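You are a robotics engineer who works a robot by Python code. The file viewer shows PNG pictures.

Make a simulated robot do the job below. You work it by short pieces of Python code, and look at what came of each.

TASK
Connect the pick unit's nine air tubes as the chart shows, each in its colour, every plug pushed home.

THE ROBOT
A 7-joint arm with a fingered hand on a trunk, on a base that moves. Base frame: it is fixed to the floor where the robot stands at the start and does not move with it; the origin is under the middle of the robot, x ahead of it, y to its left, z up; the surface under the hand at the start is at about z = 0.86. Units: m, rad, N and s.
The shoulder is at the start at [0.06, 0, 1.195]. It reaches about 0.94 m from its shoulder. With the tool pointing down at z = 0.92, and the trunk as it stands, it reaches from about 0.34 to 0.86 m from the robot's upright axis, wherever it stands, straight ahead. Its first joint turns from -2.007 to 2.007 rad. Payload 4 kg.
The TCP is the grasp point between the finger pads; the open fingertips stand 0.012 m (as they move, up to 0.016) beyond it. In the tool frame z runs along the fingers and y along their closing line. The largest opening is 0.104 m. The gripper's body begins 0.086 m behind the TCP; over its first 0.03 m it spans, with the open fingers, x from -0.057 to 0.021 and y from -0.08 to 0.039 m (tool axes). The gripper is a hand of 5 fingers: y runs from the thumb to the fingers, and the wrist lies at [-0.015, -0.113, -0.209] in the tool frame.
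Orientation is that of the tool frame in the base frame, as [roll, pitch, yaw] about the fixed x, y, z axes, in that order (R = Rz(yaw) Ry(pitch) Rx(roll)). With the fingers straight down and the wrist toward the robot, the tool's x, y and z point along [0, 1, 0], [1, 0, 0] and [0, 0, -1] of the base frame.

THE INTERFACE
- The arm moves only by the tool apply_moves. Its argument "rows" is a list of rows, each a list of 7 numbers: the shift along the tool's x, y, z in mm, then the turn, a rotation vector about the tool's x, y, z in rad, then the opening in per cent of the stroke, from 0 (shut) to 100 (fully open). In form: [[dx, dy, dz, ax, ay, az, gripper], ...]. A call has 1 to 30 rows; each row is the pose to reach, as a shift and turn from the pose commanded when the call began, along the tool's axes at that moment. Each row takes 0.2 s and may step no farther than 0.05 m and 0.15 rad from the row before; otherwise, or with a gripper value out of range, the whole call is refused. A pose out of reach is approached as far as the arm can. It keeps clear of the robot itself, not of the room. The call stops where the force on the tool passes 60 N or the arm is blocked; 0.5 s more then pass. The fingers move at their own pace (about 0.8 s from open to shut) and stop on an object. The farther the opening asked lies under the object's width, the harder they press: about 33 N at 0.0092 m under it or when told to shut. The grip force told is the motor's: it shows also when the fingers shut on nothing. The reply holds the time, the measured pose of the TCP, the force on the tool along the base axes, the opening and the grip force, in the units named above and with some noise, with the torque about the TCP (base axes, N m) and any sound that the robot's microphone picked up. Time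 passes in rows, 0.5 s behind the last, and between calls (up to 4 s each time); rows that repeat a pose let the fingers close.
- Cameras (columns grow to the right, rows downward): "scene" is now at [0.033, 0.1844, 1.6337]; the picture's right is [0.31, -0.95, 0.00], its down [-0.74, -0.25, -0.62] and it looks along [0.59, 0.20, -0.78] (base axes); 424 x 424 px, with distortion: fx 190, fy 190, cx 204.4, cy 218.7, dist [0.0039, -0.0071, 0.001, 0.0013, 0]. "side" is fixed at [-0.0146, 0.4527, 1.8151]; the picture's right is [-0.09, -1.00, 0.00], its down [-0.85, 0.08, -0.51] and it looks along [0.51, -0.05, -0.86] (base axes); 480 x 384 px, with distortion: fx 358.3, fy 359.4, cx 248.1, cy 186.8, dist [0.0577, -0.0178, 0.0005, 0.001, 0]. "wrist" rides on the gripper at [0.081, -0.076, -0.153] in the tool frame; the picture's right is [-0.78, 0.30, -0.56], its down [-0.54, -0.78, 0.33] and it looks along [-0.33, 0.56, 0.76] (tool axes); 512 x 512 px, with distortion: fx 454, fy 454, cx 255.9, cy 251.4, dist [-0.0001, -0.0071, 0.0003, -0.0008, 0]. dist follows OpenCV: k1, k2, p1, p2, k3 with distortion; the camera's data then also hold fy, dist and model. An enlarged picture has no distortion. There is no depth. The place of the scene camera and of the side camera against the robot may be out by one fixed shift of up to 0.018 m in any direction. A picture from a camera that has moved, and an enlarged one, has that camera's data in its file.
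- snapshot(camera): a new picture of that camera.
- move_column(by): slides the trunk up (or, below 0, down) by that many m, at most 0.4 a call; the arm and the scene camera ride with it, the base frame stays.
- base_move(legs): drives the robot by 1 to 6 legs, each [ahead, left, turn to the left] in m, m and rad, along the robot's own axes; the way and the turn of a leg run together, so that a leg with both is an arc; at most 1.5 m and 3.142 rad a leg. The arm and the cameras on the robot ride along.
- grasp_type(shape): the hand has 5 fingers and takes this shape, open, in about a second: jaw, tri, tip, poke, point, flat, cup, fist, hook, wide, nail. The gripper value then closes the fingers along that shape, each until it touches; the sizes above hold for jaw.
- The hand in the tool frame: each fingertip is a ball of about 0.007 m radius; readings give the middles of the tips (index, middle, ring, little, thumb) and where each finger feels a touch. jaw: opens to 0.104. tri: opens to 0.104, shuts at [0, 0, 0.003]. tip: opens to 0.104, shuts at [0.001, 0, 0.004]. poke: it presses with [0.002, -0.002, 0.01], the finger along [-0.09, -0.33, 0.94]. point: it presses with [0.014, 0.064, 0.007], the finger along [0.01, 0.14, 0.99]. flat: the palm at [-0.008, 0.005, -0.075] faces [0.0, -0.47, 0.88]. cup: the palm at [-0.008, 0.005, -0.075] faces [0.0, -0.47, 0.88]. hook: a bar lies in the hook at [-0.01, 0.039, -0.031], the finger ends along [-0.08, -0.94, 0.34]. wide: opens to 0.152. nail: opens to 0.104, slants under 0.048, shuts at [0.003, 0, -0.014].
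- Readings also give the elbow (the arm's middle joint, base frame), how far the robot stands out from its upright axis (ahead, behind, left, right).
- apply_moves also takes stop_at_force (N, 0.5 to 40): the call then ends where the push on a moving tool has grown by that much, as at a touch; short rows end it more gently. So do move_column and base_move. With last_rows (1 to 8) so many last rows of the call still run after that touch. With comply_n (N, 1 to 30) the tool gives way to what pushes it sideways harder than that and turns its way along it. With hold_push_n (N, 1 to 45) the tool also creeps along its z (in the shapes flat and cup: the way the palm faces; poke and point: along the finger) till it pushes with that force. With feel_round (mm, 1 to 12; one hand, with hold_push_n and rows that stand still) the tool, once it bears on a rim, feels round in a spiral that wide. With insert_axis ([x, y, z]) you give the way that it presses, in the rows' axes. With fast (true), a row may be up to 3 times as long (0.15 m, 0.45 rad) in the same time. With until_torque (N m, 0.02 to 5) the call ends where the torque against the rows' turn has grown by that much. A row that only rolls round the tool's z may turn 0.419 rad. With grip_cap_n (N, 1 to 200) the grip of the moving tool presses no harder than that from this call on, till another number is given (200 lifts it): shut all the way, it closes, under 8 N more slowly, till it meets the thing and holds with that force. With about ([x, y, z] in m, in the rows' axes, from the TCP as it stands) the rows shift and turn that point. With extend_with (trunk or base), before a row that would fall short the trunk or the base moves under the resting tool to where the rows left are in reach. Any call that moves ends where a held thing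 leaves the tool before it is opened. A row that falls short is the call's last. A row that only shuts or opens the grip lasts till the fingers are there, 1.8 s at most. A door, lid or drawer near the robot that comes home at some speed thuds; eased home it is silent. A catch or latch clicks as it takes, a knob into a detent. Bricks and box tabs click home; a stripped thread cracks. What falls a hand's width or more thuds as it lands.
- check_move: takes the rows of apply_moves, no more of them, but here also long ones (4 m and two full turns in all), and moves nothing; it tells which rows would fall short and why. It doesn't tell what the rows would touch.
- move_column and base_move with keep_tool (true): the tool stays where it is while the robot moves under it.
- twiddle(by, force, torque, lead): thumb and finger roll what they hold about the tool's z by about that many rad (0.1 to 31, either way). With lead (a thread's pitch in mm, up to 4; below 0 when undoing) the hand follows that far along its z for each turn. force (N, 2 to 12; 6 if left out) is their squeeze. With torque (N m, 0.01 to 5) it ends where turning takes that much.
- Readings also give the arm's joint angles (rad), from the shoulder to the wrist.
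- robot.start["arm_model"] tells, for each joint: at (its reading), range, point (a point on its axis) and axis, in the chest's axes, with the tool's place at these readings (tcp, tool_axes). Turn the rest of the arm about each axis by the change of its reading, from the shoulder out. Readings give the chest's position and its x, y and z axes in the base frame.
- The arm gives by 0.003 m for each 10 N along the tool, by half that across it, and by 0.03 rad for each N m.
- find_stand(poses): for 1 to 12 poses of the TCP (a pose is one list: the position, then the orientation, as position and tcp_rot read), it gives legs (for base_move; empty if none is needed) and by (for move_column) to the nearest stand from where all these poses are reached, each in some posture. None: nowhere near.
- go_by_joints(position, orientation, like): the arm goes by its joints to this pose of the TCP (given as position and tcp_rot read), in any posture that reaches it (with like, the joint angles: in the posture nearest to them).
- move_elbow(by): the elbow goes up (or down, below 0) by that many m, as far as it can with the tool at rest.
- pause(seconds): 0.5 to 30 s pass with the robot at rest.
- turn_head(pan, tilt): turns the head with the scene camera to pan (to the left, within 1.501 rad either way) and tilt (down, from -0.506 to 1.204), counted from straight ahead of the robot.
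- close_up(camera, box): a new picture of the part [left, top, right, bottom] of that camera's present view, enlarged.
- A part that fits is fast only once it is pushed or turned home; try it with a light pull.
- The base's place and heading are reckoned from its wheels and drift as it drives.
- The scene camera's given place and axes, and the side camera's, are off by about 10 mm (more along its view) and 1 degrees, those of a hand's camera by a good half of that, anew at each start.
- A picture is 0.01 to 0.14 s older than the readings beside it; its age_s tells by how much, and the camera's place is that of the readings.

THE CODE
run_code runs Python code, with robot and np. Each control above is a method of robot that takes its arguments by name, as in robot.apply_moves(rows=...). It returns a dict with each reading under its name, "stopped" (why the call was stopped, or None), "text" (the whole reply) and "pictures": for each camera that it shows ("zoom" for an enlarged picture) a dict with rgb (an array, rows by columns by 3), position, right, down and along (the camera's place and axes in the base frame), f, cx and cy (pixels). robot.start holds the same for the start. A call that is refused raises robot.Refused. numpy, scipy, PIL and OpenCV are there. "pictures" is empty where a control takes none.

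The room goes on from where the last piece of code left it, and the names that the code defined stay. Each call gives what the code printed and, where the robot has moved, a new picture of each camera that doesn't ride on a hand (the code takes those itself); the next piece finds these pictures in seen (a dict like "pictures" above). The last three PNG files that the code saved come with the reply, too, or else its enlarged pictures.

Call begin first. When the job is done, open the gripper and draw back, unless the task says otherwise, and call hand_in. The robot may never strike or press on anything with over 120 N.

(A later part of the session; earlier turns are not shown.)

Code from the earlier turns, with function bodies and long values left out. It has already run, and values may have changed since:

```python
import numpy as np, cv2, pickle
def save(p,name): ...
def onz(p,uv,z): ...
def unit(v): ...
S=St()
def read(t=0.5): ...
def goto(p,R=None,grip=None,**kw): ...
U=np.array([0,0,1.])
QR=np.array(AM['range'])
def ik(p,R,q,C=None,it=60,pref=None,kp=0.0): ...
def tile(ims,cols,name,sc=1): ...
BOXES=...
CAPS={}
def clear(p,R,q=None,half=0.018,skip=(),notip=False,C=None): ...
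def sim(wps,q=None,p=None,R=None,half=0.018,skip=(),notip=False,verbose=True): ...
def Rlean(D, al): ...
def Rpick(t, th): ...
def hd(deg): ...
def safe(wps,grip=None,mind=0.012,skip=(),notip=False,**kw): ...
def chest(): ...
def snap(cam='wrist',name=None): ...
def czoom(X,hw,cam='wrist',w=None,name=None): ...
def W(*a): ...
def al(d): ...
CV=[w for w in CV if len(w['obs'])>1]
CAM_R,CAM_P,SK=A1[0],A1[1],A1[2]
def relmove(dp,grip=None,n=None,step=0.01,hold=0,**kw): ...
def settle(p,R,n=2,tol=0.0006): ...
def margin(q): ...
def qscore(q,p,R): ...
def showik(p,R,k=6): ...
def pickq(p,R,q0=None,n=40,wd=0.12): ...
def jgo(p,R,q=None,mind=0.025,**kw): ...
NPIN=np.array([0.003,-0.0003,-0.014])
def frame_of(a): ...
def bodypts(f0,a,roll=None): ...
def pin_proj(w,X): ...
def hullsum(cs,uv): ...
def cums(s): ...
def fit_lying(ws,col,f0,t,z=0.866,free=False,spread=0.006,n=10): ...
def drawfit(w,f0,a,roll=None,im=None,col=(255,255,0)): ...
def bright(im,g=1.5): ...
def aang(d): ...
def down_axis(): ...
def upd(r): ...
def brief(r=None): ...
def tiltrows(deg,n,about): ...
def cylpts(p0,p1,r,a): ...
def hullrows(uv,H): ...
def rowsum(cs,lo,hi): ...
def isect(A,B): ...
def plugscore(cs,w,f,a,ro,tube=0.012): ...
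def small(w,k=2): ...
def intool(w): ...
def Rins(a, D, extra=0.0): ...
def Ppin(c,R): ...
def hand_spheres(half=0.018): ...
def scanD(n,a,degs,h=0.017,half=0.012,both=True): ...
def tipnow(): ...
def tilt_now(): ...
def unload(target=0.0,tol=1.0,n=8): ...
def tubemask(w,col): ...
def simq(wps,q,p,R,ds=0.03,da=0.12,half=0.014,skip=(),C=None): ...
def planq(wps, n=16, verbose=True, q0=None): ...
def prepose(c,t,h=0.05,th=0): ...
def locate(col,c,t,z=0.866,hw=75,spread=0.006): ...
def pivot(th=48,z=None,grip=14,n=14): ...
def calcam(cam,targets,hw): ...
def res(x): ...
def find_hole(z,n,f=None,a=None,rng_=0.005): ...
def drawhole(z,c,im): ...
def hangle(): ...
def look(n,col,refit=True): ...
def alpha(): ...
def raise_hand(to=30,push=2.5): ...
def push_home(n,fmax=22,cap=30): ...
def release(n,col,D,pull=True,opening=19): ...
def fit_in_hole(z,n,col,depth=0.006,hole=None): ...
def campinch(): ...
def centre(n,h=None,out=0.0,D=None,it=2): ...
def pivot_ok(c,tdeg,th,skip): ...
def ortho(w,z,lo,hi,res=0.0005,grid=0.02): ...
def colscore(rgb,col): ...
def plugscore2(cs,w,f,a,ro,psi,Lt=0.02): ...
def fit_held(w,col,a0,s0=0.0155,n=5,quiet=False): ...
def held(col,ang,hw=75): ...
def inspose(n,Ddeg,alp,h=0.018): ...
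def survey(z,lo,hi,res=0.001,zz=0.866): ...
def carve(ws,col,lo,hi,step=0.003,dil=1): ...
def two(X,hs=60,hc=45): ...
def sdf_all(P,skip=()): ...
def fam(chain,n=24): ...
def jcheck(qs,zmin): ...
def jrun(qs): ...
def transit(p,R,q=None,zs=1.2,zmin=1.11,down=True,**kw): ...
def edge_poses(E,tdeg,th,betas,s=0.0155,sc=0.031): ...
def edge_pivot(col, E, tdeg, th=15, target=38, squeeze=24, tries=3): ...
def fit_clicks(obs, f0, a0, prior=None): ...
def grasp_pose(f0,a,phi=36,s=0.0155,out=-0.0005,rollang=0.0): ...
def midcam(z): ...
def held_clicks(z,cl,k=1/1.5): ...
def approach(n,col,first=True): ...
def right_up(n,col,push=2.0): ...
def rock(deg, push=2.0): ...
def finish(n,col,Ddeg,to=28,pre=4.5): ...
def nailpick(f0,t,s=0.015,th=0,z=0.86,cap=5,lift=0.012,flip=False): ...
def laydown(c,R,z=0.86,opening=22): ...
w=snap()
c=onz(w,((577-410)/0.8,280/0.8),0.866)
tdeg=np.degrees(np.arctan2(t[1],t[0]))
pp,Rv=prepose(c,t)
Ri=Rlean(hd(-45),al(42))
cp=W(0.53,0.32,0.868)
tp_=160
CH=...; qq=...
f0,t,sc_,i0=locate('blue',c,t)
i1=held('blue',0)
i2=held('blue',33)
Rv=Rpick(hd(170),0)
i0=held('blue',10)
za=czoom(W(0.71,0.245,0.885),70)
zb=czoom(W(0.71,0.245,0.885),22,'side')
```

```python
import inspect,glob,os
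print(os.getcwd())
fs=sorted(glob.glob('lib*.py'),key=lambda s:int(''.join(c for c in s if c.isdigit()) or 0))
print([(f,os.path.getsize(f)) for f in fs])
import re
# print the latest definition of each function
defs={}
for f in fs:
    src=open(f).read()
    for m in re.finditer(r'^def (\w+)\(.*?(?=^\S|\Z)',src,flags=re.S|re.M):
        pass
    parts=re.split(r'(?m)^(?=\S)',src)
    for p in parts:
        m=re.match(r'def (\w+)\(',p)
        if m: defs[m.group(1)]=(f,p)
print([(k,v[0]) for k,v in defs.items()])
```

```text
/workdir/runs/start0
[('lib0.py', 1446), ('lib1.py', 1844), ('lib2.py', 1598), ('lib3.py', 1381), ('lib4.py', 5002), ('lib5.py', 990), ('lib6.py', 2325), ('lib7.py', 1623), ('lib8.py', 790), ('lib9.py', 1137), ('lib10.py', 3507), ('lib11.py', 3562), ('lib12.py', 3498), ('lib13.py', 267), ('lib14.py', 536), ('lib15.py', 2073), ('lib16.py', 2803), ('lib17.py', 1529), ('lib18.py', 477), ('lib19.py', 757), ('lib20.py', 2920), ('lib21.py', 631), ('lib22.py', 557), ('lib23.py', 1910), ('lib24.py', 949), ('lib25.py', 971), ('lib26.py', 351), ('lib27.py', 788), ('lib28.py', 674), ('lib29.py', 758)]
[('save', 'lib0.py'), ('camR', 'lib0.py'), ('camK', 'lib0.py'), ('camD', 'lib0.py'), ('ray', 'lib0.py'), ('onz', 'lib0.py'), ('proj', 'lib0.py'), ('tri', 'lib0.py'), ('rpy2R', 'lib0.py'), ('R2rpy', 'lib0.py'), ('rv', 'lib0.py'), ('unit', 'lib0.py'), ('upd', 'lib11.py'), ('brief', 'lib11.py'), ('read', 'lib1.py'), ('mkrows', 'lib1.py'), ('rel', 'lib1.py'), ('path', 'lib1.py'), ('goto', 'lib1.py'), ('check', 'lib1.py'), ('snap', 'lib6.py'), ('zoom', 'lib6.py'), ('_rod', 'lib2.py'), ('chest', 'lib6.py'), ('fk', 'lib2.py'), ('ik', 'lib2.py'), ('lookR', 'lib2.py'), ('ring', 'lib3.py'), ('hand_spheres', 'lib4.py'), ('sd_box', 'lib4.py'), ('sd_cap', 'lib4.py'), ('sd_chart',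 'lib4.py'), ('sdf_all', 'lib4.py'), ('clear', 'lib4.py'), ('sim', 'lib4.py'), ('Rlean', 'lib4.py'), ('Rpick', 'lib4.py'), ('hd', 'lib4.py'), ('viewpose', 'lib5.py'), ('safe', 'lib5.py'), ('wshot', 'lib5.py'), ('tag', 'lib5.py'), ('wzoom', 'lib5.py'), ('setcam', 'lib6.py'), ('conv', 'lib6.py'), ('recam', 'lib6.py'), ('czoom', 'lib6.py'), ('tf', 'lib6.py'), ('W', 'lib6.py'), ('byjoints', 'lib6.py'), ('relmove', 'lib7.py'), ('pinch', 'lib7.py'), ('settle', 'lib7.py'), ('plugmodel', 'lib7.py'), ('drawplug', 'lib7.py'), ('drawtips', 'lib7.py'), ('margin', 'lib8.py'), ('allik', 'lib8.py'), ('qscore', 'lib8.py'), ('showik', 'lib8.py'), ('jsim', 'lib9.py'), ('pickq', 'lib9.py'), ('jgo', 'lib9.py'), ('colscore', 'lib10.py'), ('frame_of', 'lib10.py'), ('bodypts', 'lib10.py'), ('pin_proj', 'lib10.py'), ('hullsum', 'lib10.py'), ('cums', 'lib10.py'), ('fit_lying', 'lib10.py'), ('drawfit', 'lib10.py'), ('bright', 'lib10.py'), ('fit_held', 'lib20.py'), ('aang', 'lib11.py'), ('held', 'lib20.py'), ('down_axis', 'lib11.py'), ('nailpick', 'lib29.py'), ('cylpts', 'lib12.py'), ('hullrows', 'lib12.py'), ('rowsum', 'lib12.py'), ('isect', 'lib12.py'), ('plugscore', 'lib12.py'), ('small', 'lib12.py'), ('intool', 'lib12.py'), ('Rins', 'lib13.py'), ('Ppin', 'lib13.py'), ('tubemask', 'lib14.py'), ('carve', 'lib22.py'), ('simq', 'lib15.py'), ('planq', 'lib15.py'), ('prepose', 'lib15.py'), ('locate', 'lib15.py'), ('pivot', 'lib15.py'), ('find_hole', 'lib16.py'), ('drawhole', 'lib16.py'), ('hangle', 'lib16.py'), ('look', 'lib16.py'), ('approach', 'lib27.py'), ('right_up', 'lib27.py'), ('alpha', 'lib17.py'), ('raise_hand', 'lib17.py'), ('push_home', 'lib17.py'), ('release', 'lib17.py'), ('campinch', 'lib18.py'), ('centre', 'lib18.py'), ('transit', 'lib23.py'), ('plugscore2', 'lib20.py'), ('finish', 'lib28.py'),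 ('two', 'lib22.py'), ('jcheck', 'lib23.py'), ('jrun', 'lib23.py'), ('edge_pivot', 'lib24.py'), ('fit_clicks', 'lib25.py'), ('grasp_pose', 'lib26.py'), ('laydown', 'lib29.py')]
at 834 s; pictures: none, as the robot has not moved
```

```python
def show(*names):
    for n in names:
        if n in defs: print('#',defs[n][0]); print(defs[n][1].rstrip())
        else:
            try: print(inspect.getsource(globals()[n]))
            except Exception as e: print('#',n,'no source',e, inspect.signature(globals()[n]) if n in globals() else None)
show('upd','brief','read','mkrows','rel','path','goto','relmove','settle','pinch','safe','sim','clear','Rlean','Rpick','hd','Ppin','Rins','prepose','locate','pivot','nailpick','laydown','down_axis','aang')
```

```text
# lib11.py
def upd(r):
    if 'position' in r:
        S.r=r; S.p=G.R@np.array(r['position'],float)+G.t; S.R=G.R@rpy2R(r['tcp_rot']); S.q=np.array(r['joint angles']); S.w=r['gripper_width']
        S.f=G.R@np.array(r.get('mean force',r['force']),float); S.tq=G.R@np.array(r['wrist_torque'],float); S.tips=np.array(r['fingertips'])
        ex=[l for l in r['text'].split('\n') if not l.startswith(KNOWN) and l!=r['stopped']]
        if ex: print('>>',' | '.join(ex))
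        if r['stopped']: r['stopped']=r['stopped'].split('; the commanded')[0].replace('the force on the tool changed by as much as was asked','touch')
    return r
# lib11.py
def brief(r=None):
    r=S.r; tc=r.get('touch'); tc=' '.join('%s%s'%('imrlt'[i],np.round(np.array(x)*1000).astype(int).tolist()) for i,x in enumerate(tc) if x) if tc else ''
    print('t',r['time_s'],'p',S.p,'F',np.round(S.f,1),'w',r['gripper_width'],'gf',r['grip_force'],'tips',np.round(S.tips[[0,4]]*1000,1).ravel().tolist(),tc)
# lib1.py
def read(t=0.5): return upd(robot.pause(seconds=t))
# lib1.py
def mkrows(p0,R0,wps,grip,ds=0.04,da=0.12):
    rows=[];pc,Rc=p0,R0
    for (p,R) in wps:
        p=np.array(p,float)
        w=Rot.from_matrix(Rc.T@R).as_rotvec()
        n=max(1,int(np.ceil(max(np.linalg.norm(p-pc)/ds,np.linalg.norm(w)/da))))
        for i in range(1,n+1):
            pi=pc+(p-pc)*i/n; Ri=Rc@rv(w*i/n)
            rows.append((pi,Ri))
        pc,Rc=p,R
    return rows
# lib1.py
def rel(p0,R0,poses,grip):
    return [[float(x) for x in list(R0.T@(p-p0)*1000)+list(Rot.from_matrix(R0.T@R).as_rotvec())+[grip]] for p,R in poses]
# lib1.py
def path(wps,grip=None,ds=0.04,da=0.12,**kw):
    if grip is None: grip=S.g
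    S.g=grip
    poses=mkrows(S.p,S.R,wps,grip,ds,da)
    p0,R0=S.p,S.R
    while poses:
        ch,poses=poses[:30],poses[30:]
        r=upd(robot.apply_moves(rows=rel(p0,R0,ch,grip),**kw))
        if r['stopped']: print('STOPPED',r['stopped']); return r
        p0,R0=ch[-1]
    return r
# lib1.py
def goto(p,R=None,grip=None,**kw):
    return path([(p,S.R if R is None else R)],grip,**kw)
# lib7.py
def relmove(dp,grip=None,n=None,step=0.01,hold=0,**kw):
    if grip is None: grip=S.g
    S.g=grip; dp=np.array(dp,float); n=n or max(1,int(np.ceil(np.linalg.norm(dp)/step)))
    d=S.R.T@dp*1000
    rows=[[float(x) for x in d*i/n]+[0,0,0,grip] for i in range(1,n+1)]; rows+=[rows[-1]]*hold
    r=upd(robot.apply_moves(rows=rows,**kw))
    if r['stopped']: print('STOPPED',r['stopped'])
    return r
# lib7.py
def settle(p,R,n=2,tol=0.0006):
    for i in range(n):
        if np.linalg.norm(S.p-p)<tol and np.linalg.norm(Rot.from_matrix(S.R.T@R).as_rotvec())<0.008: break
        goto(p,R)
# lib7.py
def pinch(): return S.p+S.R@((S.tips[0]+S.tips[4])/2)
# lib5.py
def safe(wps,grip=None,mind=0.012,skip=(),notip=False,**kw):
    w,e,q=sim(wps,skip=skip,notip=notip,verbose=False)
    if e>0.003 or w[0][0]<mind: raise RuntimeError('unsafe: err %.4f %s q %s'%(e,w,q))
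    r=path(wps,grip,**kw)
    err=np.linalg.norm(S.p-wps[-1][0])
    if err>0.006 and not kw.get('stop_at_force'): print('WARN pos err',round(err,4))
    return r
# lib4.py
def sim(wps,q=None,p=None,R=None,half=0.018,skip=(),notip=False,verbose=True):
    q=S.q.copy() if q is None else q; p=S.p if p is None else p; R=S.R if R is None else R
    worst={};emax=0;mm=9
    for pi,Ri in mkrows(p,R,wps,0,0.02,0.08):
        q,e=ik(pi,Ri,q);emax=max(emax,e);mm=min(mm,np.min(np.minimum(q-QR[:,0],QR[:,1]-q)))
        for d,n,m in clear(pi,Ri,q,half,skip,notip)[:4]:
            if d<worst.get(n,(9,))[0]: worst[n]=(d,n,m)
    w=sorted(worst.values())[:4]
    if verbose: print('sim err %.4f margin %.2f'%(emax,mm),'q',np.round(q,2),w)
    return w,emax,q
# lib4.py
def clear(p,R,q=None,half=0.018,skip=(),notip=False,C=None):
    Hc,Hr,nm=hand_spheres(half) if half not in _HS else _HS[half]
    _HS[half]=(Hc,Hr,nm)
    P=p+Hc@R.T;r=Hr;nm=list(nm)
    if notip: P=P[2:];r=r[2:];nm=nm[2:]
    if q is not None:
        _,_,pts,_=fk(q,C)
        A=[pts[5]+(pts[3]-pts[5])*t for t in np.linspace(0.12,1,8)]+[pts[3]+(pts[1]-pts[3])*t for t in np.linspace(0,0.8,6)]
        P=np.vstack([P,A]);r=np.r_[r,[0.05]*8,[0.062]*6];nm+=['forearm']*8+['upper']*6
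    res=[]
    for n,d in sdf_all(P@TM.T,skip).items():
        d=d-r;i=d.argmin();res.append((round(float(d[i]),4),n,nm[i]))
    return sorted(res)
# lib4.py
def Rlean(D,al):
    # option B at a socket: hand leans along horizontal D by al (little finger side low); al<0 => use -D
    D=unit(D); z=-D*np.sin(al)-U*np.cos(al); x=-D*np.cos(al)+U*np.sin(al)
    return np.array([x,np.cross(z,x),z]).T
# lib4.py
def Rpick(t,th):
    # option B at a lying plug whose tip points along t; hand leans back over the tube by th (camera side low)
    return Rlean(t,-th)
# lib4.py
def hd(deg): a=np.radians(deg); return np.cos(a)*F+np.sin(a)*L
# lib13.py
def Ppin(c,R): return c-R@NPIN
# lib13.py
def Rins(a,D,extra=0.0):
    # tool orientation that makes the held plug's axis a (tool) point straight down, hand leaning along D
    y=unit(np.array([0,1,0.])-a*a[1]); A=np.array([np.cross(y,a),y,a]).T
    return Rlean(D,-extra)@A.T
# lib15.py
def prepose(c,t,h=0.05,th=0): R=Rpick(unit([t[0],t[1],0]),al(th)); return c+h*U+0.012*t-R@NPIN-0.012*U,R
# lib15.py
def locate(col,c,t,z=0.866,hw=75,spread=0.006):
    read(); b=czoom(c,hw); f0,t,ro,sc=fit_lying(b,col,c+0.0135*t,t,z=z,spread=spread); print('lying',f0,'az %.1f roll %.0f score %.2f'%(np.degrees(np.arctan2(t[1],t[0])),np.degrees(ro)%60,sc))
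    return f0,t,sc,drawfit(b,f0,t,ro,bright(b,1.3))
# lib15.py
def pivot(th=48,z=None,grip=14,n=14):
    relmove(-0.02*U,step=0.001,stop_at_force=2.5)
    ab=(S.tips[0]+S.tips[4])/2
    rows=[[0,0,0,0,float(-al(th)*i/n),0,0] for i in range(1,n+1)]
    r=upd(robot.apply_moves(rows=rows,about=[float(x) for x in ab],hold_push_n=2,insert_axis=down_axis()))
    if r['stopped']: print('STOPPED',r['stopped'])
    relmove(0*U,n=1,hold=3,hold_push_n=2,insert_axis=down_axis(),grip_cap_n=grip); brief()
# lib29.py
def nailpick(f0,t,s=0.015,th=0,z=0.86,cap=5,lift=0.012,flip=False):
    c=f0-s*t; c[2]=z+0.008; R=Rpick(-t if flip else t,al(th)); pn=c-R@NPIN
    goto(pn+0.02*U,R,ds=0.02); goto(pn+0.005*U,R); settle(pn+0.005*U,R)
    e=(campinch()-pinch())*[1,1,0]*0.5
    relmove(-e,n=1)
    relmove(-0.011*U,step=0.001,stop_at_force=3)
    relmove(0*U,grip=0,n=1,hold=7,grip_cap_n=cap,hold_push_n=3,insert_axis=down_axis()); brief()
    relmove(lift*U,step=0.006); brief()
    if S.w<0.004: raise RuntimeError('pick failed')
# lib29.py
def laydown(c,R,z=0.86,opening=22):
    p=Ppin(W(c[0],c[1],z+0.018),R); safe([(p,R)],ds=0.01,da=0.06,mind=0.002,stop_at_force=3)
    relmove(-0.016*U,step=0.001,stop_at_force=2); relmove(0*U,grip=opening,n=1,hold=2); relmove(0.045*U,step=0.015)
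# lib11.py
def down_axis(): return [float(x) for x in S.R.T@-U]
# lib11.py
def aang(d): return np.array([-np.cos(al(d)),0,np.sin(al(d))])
at 834 s; pictures: none, as the robot has not moved
```

```python
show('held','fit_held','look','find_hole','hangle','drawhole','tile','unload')
print(NPIN, CAM_P, CAM_R)
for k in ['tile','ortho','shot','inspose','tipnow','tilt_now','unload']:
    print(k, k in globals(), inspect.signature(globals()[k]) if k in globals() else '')
read(); brief(); print(np.round(S.q,2))
w=snap('wrist','a.png'); s=snap('side','b.png'); c=snap('scene','c.png')
```

```text
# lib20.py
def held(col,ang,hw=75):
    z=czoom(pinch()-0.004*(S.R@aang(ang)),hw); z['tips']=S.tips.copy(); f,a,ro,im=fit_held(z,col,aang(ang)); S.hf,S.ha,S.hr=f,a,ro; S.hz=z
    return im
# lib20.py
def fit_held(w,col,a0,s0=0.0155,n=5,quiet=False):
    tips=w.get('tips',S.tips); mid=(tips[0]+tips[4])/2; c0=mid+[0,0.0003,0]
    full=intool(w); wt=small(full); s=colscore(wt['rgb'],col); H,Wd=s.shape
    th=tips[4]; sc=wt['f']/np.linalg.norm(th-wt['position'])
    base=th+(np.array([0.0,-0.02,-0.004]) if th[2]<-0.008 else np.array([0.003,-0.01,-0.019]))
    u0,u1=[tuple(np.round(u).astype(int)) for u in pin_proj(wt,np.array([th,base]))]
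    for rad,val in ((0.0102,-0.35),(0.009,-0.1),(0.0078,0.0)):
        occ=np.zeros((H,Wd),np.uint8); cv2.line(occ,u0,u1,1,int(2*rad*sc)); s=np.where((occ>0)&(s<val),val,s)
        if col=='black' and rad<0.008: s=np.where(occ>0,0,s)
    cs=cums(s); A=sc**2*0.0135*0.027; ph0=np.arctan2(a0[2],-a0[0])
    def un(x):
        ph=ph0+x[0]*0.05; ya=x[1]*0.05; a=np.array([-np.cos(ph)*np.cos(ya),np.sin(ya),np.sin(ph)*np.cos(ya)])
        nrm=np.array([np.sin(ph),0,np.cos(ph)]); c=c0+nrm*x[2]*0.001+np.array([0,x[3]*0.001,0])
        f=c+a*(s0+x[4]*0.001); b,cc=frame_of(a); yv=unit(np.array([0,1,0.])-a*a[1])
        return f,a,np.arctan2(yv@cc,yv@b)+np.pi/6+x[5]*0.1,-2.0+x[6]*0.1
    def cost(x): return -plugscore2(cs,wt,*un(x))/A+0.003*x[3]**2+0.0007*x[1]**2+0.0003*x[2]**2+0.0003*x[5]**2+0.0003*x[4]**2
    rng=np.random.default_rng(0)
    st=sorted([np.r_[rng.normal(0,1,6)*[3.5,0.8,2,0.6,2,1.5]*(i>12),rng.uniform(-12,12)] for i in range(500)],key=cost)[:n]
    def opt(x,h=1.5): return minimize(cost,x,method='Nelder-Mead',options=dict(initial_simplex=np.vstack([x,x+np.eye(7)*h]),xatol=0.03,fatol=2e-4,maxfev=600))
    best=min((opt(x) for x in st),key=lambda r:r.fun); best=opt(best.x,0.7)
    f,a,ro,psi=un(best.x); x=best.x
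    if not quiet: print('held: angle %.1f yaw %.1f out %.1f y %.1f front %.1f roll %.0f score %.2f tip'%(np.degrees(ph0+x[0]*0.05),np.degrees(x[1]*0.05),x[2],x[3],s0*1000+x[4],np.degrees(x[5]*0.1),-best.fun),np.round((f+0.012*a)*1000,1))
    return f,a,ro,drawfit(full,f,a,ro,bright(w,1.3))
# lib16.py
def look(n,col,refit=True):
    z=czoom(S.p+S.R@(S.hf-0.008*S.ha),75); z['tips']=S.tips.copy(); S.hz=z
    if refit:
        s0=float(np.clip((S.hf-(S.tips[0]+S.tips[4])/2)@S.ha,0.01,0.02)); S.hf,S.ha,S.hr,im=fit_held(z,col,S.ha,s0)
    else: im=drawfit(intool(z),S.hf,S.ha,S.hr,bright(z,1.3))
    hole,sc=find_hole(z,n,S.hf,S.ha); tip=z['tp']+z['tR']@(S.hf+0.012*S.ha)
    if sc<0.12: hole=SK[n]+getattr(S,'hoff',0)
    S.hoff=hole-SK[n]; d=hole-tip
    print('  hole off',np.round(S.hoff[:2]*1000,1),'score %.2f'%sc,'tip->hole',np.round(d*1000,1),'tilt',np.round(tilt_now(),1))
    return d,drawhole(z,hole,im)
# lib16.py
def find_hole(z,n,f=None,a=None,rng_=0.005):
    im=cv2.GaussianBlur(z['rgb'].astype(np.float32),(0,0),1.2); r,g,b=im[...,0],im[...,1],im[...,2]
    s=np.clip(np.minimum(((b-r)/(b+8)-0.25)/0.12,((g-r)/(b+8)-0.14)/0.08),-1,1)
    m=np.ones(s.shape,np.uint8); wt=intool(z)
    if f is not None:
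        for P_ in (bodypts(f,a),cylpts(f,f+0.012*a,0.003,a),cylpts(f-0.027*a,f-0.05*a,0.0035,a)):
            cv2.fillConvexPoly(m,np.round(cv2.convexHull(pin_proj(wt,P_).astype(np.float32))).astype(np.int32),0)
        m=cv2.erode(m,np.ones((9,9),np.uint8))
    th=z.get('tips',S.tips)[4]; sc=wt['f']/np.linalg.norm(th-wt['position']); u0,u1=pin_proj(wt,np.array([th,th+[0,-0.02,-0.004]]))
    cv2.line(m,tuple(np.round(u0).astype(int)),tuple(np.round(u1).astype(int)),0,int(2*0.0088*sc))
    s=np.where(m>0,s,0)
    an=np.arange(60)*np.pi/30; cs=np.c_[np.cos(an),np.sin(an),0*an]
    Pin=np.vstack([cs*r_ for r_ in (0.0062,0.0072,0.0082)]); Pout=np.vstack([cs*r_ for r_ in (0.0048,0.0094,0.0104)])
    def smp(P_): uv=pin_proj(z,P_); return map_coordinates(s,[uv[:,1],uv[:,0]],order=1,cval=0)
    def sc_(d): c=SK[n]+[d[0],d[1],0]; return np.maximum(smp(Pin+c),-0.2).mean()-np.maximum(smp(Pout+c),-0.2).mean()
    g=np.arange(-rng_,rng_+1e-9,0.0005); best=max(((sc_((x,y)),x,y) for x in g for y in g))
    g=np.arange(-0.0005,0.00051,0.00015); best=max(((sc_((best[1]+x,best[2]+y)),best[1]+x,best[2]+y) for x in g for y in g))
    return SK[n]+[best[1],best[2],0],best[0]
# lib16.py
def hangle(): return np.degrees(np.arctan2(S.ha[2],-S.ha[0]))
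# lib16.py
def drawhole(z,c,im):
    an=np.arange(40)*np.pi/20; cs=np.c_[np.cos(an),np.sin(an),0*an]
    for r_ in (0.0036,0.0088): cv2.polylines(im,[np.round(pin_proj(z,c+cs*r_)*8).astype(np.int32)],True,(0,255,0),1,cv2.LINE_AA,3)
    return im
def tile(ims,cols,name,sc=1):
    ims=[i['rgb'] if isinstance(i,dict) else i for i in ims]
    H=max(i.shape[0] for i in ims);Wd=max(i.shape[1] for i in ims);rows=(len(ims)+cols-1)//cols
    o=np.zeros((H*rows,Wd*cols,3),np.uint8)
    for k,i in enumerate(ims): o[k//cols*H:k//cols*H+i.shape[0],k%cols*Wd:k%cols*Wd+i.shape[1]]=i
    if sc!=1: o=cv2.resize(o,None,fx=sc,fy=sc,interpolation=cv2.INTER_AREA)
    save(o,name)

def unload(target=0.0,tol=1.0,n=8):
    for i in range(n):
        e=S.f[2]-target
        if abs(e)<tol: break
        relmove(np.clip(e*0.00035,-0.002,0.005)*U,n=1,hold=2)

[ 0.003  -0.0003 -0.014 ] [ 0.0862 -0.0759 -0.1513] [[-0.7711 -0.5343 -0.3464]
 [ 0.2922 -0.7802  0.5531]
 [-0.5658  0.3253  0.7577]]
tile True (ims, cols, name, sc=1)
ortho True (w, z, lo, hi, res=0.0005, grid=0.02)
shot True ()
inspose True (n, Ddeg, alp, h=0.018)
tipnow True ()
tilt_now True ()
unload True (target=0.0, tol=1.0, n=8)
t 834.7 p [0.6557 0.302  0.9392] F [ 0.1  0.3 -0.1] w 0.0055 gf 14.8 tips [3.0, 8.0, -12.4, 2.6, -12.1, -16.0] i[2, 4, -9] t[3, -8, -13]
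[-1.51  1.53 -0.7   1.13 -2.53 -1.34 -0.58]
at 835 s; pictures: scene, side, a.png, b.png, c.png
```

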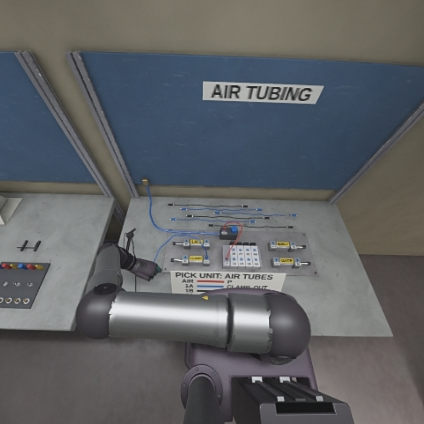

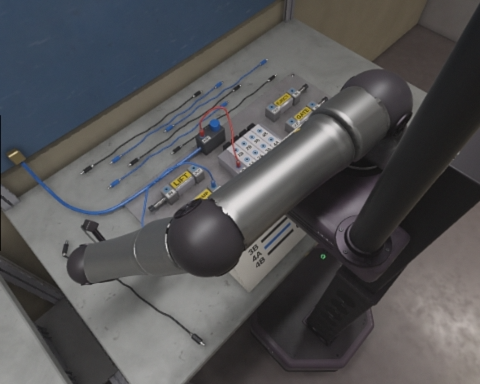

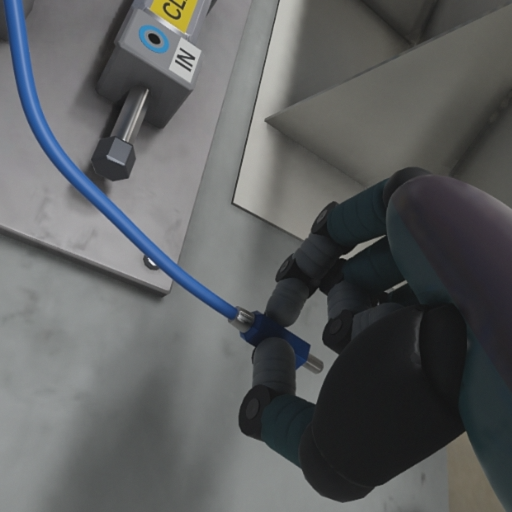

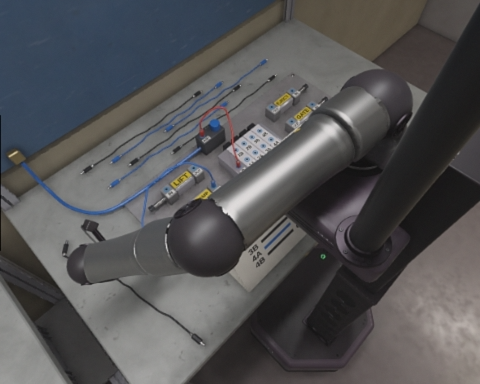

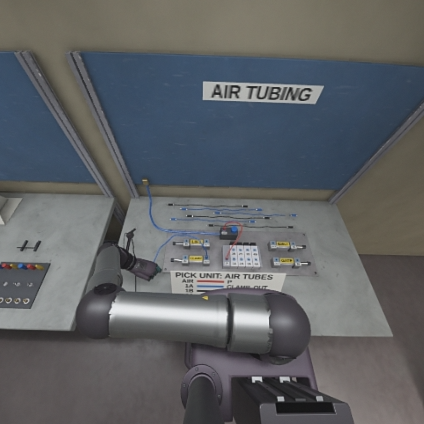

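```python
print({k:(np.round(v[0],3).tolist(),np.round(v[1],3).tolist()) for k,v in BOXES.items()})
print({k:[[np.round(x,3).tolist() for x in c] for c in v] for k,v in CAPS.items()})
print(QR)
w=snap('wrist')
o=ortho(w,0.868,(0.66,0.17),(0.78,0.31),res=0.0002,grid=0.01)
save(o if not isinstance(o,tuple) else o[0],'a.png')
im=held('blue',4); save(im,'b.png')
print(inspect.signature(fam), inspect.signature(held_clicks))
```

```text
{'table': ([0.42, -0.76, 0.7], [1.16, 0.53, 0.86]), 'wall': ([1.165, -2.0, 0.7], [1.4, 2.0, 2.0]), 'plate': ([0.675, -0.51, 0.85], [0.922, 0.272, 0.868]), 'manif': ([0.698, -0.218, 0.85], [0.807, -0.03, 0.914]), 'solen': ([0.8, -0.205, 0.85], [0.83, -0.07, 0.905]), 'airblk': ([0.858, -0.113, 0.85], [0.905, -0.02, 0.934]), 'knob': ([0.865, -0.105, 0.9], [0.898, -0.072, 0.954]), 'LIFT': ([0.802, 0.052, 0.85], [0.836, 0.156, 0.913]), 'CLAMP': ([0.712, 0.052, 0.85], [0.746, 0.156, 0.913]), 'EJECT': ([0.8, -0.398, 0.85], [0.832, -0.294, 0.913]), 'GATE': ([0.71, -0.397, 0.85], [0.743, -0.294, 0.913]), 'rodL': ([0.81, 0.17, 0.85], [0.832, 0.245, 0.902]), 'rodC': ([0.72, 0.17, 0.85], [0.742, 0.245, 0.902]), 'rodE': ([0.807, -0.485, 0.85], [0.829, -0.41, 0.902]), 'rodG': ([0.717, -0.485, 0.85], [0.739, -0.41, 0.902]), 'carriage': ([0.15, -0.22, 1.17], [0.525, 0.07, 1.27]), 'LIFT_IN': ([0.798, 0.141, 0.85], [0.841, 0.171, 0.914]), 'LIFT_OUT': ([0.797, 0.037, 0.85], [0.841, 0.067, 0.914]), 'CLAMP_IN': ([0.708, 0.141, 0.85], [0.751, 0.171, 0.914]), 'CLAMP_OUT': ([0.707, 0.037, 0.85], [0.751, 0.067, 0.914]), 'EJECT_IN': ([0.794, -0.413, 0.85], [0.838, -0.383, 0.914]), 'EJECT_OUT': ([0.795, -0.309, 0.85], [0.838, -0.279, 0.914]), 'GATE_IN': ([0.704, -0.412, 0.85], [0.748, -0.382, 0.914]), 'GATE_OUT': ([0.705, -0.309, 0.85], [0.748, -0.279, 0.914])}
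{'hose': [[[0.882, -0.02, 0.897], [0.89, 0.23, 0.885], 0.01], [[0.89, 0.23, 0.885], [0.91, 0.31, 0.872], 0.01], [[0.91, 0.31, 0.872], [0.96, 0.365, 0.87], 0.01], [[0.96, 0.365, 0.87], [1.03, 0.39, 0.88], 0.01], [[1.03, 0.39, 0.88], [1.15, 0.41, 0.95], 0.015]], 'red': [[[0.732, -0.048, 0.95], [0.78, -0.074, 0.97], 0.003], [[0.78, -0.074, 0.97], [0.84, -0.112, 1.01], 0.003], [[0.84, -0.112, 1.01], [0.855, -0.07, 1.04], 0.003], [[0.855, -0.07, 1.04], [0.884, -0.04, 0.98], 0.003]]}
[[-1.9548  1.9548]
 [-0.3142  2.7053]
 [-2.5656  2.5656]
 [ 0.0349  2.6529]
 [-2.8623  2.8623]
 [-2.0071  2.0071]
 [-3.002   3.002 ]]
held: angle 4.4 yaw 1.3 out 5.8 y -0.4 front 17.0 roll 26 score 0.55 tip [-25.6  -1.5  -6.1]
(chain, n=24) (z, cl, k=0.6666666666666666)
at 835 s; pictures: a.png, b.png
```

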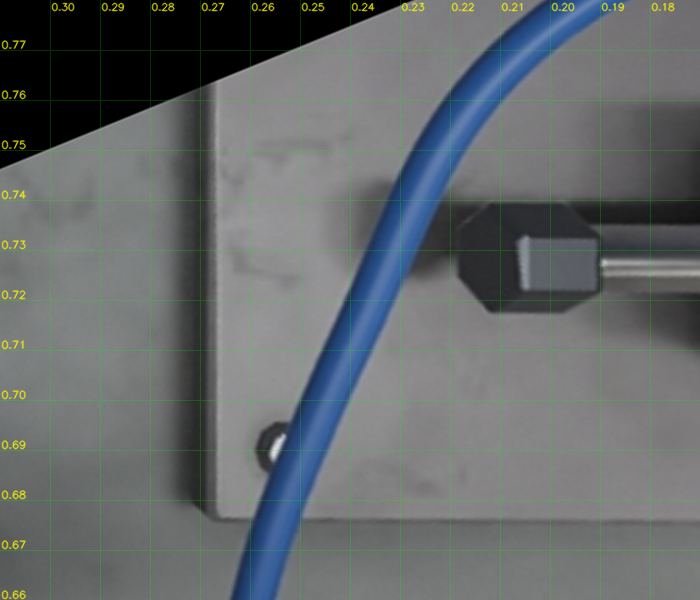

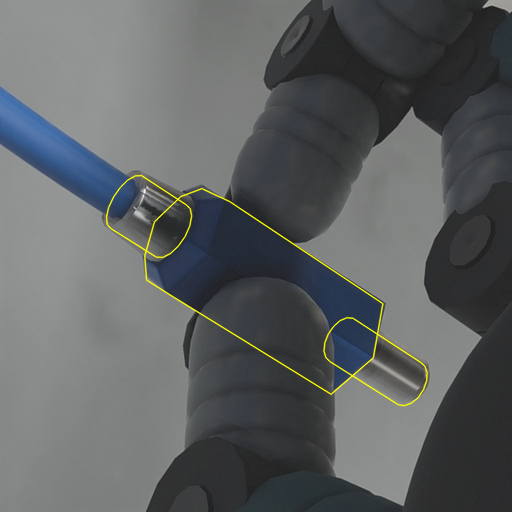

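```python
t=hd(105); R=Rpick(t,0)
cen=S.hf-0.0155*S.ha   # plug centre in tool
print('cen tool',cen*1000)
P=W(0.6812,0.240,0.874)
p=P-R@cen
wps=[(p+0.04*U,R),(p+0.008*U,R)]
sim(wps,half=0.011)
pg,Rg,_=grasp_pose(P+0.0155*t,t,phi=5,out=0.001,rollang=-12)
print(clear(pg,Rg,None,0.011)[:5])
safe(wps[:1],ds=0.02,da=0.1,mind=0.003,stop_at_force=3); brief()
im=held('blue',4); save(im,'b.png'); snap('wrist','a.png')
```

```text
cen tool [ 1.7787 -2.0871 -8.2673]
sim err 0.0000 margin 0.36 q [-1.15  1.62 -0.61  1.15 -2.07 -1.34 -0.04] [(-0.0022, 'rodC', 'thumb'), (0.0117, 'plate', 'tip'), (0.0197, 'table', 'tip'), (0.0229, 'chart', 'idx')]
[(-0.001, 'rodC', 'thumb'), (-0.0009, 'plate', 'tip'), (0.0045, 'table', 'tip'), (0.0118, 'chart', 'idx'), (0.0573, 'CLAMP_IN', 'thumb')]
t 838.2 p [0.6797 0.2409 0.9072] F [ 0.  -0.3  0. ] w 0.0054 gf 15.5 tips [3.6, 8.0, -14.4, 3.4, -12.6, -14.7] i[1, 3, -9] t[3, -8, -13]
held: angle 4.7 yaw 0.4 out 5.1 y -0.6 front 16.7 roll 27 score 0.69 tip [-24.7  -2.4  -7.1]
at 838 s; pictures: scene, side, b.png, a.png
```

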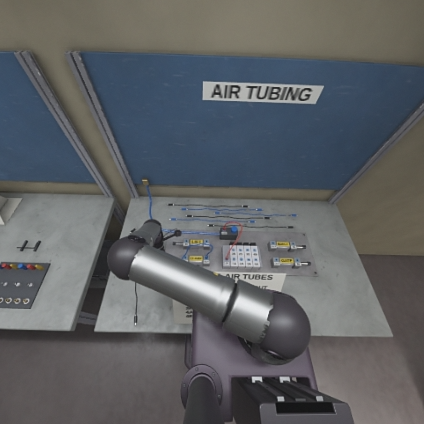

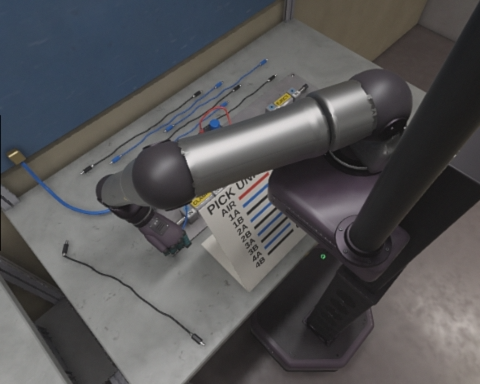

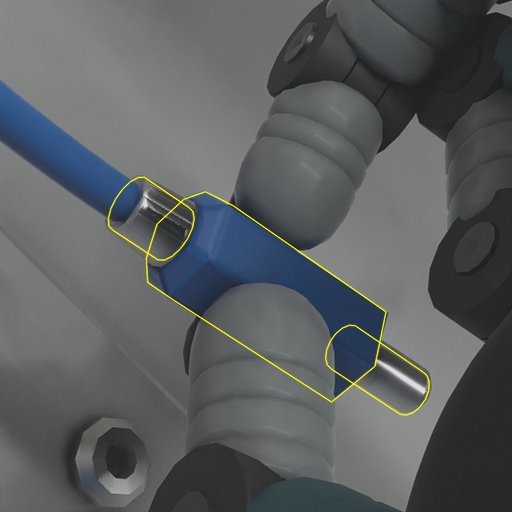

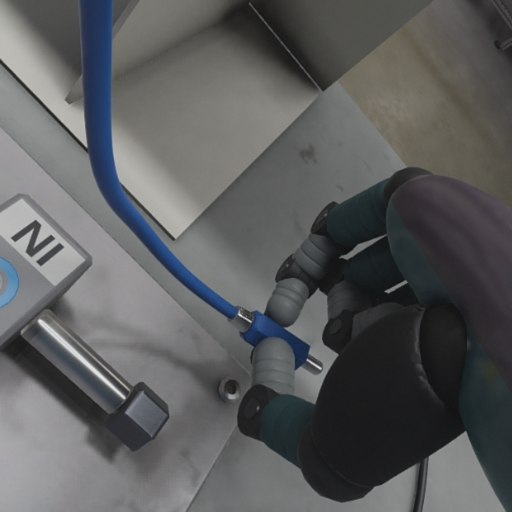

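```python
cen=S.hf-0.0155*S.ha; p=P-R@cen
goto(p+0.008*U,R,ds=0.01,stop_at_force=2); 
w=snap('wrist'); e=(w['tp']+w['tR']@cen-P)*[1,1,0]; print('err',e*1000); relmove(-e*0.8,n=1)
relmove(-0.012*U,step=0.001,stop_at_force=2); brief()
z1=czoom(P,75); 
relmove(0.0015*U,grip=17,n=1,hold=2); brief()
z2=czoom(P,75)
f0,t2,sc,im=locate('blue',P,t,z=0.874,spread=0.003)
tile([bright(z1,1.3),bright(z2,1.3),im],3,'a.png')
```

```text
err [ 1.0701 -2.0039  0.    ]
STOPPED stopped in row 8: touch
t 843.6 p [0.6759 0.2449 0.8663] F [ 0.2 -0.4  1.6] w 0.0063 gf 14.7 tips [3.6, 8.0, -14.4, 2.6, -13.7, -14.7] i[0, 3, -9] t[3, -9, -12]
t 844.9 p [0.676  0.2435 0.8682] F [0.  0.3 0.2] w 0.0184 gf 0.0 tips [2.5, 15.7, -15.1, 3.3, -17.6, -15.6] 
lying [0.6624 0.2503 0.874 ] az 166.3 roll 12 score 0.27
at 846 s; pictures: scene, side, a.png
```

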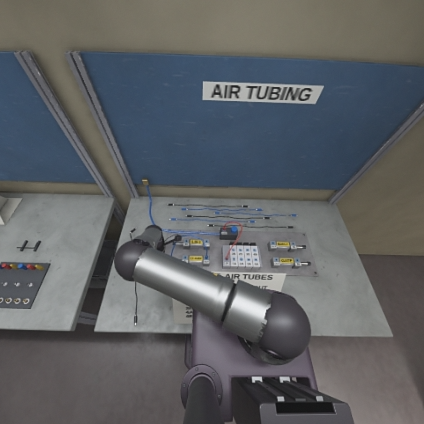

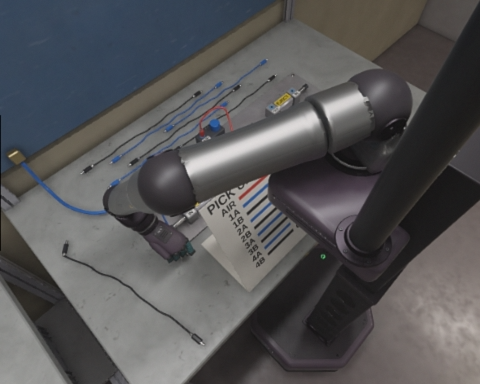

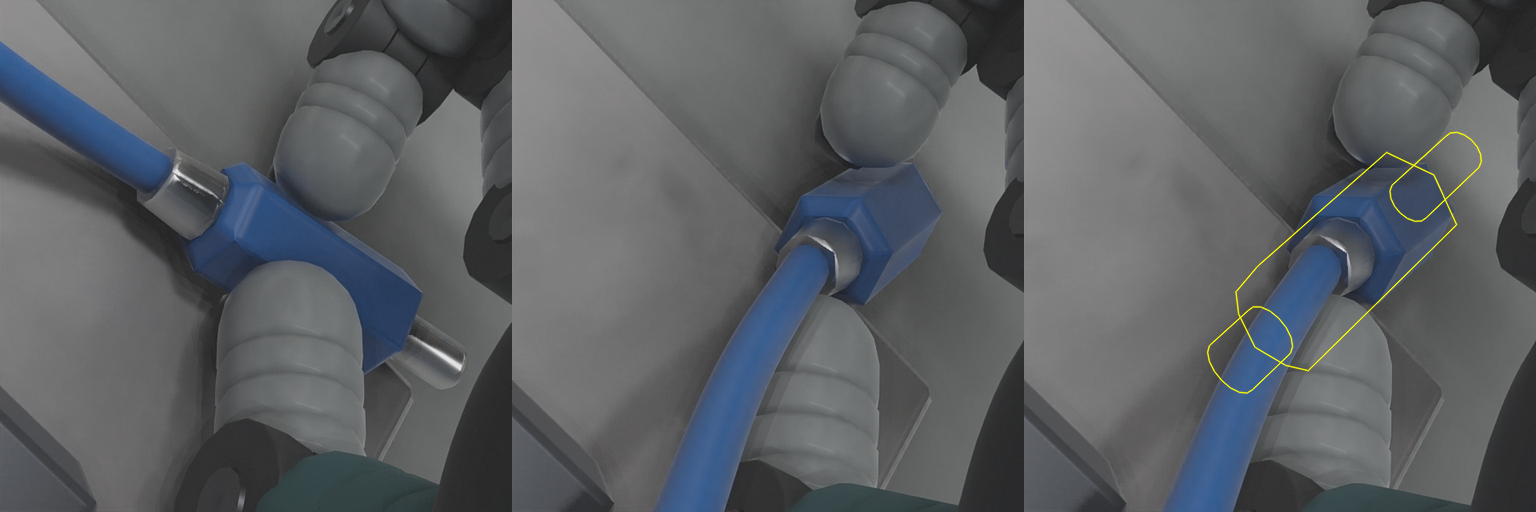

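```python
zA=czoom(P,75)
relmove(0.006*U+0.003*t,grip=36,n=2,hold=1); 
relmove(0.008*U+0.012*t,n=3); z3=czoom(P,75)
relmove(0.03*U+0.015*t,step=0.01); brief(); z4=czoom(P,60)
tile([bright(z3,1.3),bright(z4,1.3),snap('wrist')],3,'a.png')
```

```text
t 849.6 p [0.6666 0.2711 0.9121] F [-0.8 -0.2  0.3] w 0.0373 gf 0.1 tips [1.7, 26.2, -14.4, 1.6, -26.3, -14.4]
at 850 s; pictures: scene, side, a.png
```

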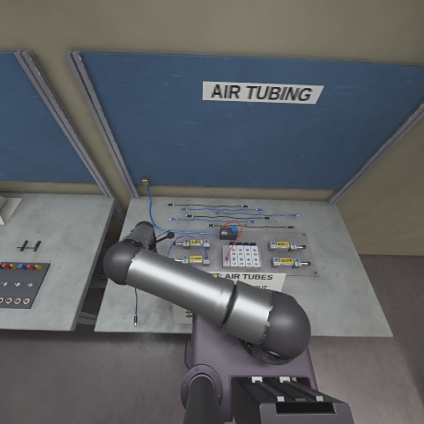

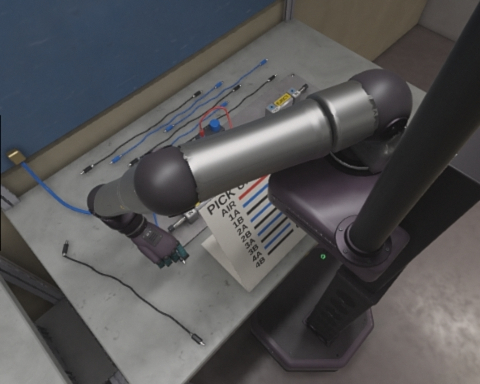

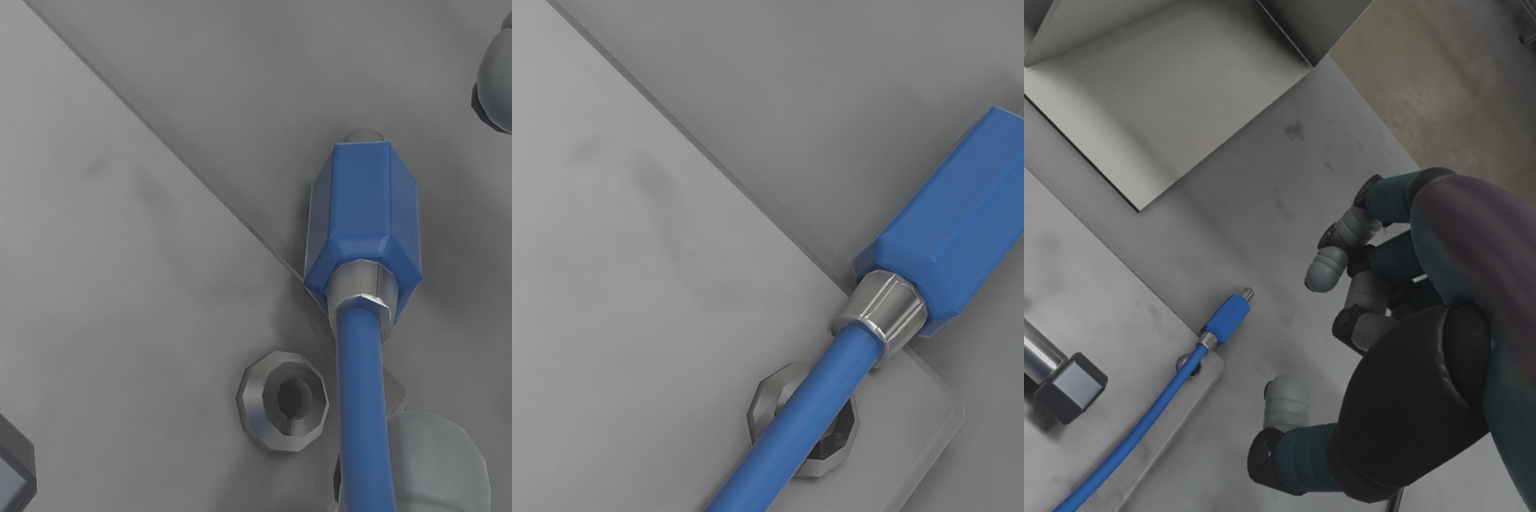

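```python
c0=W(0.66,0.255,0.869)
za=czoom(c0,45)
R=Rpick(hd(180),al(20)); p=Ppin(c0+0.045*U+0.012*hd(180),R)
safe([(S.p+0.02*U,S.R),(p,R)],mind=0.003); read()
zb=czoom(c0,50)
f0,a0,ro,sc=fit_lying([za,zb],'blue',c0+0.0135*unit([-1,0,-0.17]),unit([-1,0,-0.17]),free=True,spread=0.004)
print(f0,a0,np.degrees(ro)%60,sc)
tile([drawfit(za,f0,a0,ro,bright(za,1.3)),drawfit(zb,f0,a0,ro,bright(zb,1.3)),snap('wrist')],3,'a.png')
```

```text
[0.6468 0.2561 0.8662] [-0.9738  0.0663 -0.2174] 19.46818812324378 0.7027867161421066
at 853 s; pictures: scene, side, a.png
```

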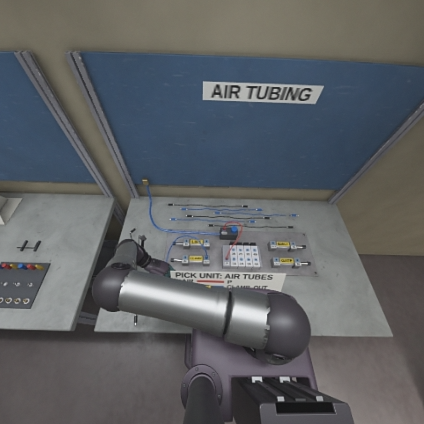

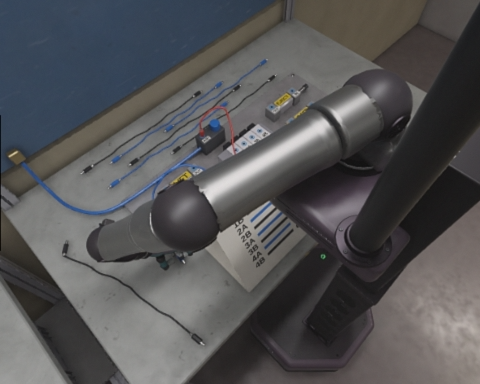

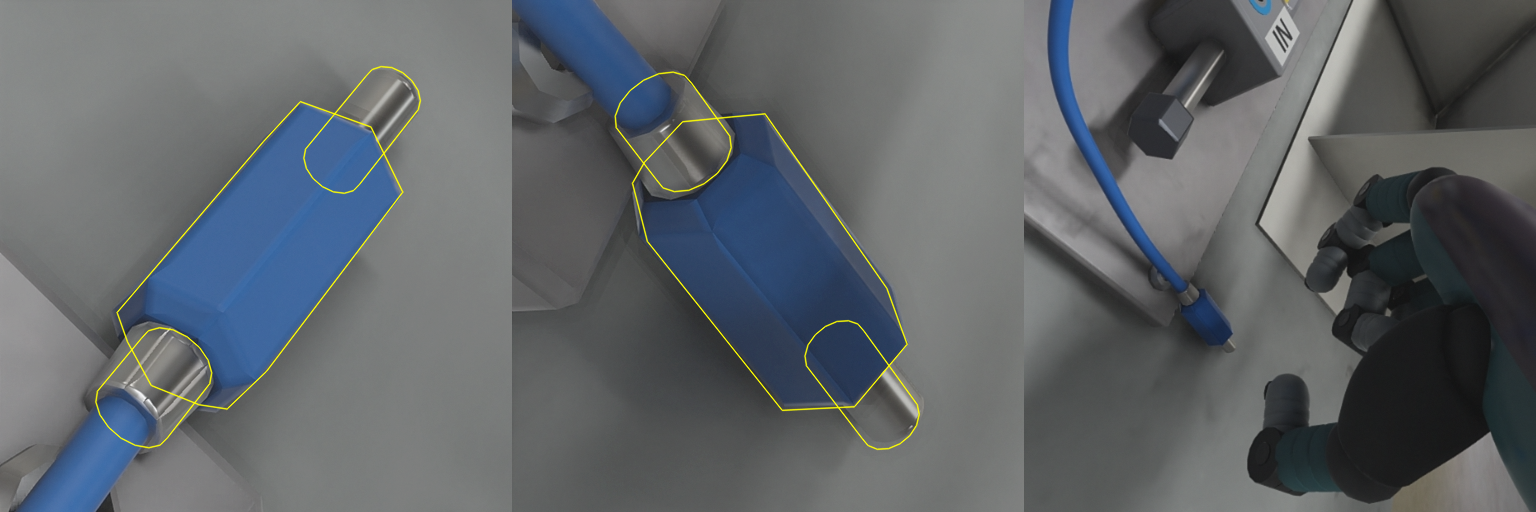

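```python
def flatang(f,a,ro):
    # angle (deg, -30..30) by which the closing line must be rolled (index side up) to meet the flats
    V=bodypts(f,a,ro)[:6]-f; y=unit(np.cross(U,a)); u=np.cross(a,y)
    an=np.degrees(np.arctan2(V@u,V@y))+30
    return float((an[0]+30)%60-30)
print(flatang(f0,a0,ro))
for phi in (20,28,36):
  for ra in (-15,-8,0,8):
    pg,Rg,nr=grasp_pose(f0,a0,phi=phi,out=0.0,rollang=ra)
    q,e=ik(pg,Rg,S.q); print(phi,ra,round(e,4),round(margin(q),2),clear(pg,Rg,q,0.012,notip=True)[:3])
```

```text
-10.531811876756024
20 -15 0.0 0.47 [(0.0011, 'table', 'idx'), (0.0028, 'plate', 'idx'), (0.0083, 'chart', 'palm')]
20 -8 0.0 0.41 [(0.0043, 'table', 'idx'), (0.005, 'plate', 'idx'), (0.0176, 'chart', 'palm')]
20 0 0.0001 0.35 [(0.0025, 'table', 'thumb'), (0.0041, 'plate', 'thumb'), (0.0225, 'chart', 'idx')]
20 8 0.0 0.31 [(-0.0009, 'table', 'thumb'), (0.0031, 'plate', 'thumb'), (0.0099, 'carriage', 'upper')]
28 -15 0.0 0.45 [(0.0008, 'table', 'idx'), (0.0009, 'plate', 'idx'), (0.007, 'chart', 'palm')]
28 -8 0.0 0.4 [(0.004, 'table', 'idx'), (0.0041, 'plate', 'idx'), (0.0165, 'chart', 'palm')]
28 0 0.0 0.35 [(0.0025, 'table', 'thumb'), (0.0039, 'plate', 'thumb'), (0.0222, 'carriage', 'upper')]
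28 8 0.0 0.31 [(-0.001, 'table', 'thumb'), (0.0029, 'plate', 'thumb'), (0.0069, 'carriage', 'upper')]
36 -15 0.0 0.43 [(-0.0011, 'plate', 'idx'), (0.0004, 'table', 'idx'), (0.0084, 'chart', 'palm')]
36 -8 0.0 0.38 [(0.0025, 'plate', 'idx'), (0.0035, 'table', 'idx'), (0.0174, 'chart', 'palm')]
36 0 0.0001 0.34 [(0.0024, 'table', 'thumb'), (0.0037, 'plate', 'thumb'), (0.0168, 'carriage', 'upper')]
36 8 0.0 0.31 [(-0.0011, 'table', 'thumb'), (0.0005, 'carriage', 'upper'), (0.0027, 'plate', 'thumb')]
at 853 s; pictures: none, as the robot has not moved
```

```python
src='''
def flatang(f,a,ro):
    V=bodypts(f,a,ro)[:6]-f; y=unit(np.cross(U,a)); u=np.cross(a,y)
    an=np.degrees(np.arctan2(V@u,V@y))+30
    return float((an[0]+30)%60-30)
def airgrasp(col,f0,a,phi=34,rollang=0,out=0.0,s=0.0155,opening=26,cap=7,squeeze=20,lift=0.015,h=0.02):
    pg,Rg,nr=grasp_pose(f0,a,phi=phi,s=s,out=out,rollang=rollang)
    safe([(pg-h*nr,Rg)],grip=opening,mind=0.0,ds=0.02); settle(pg-h*nr,Rg)
    goto(pg-0.005*nr,Rg,ds=0.005); settle(pg-0.005*nr,Rg)
    w=snap('wrist'); cp=np.array([0.003,-0.001,-0.0145]); e=((w['tp']+w['tR']@cp)+(S.p+S.R@cp))/2-(pg+Rg@cp)
    relmove(-e,step=0.001,stop_at_force=2.0)
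    z=czoom(f0-s*a,75); i1=drawfit(z,f0,a,None,bright(z,1.3))
    relmove(0*U,grip=0,n=1,hold=6,grip_cap_n=cap); brief()
    if S.w<0.003: return [i1,czoom(f0-s*a,75)['rgb']]
    relmove(lift*U,step=0.005); relmove(0*U,n=1,hold=3,grip_cap_n=squeeze); brief()
    return [i1,held(col,phi)]
'''
open('lib30.py','w').write(src); exec(src)
ims=airgrasp('blue',f0,a0,phi=34,rollang=-5)
tile(ims,2,'a.png')
```

```text
t 861.7 p [0.653  0.257  0.8586] F [-0.1  0.1  0. ] w 0.0076 gf 7.1 tips [3.3, 9.6, -13.6, 3.2, -13.0, -15.1] i[2, 5, -11] t[1, -7, -13]
t 863.6 p [0.6546 0.2552 0.8743] F [-0.1  0.  -0.3] w 0.0063 gf 20.0 tips [4.0, 8.9, -12.8, 2.2, -12.7, -15.6] i[1, 4, -8] t[-1, -8, -10]
held: angle 32.8 yaw 1.4 out 0.7 y -0.6 front 15.9 roll -11 score 0.56 tip [-20.   -1.5   1.5]
at 864 s; pictures: scene, side, a.png
```

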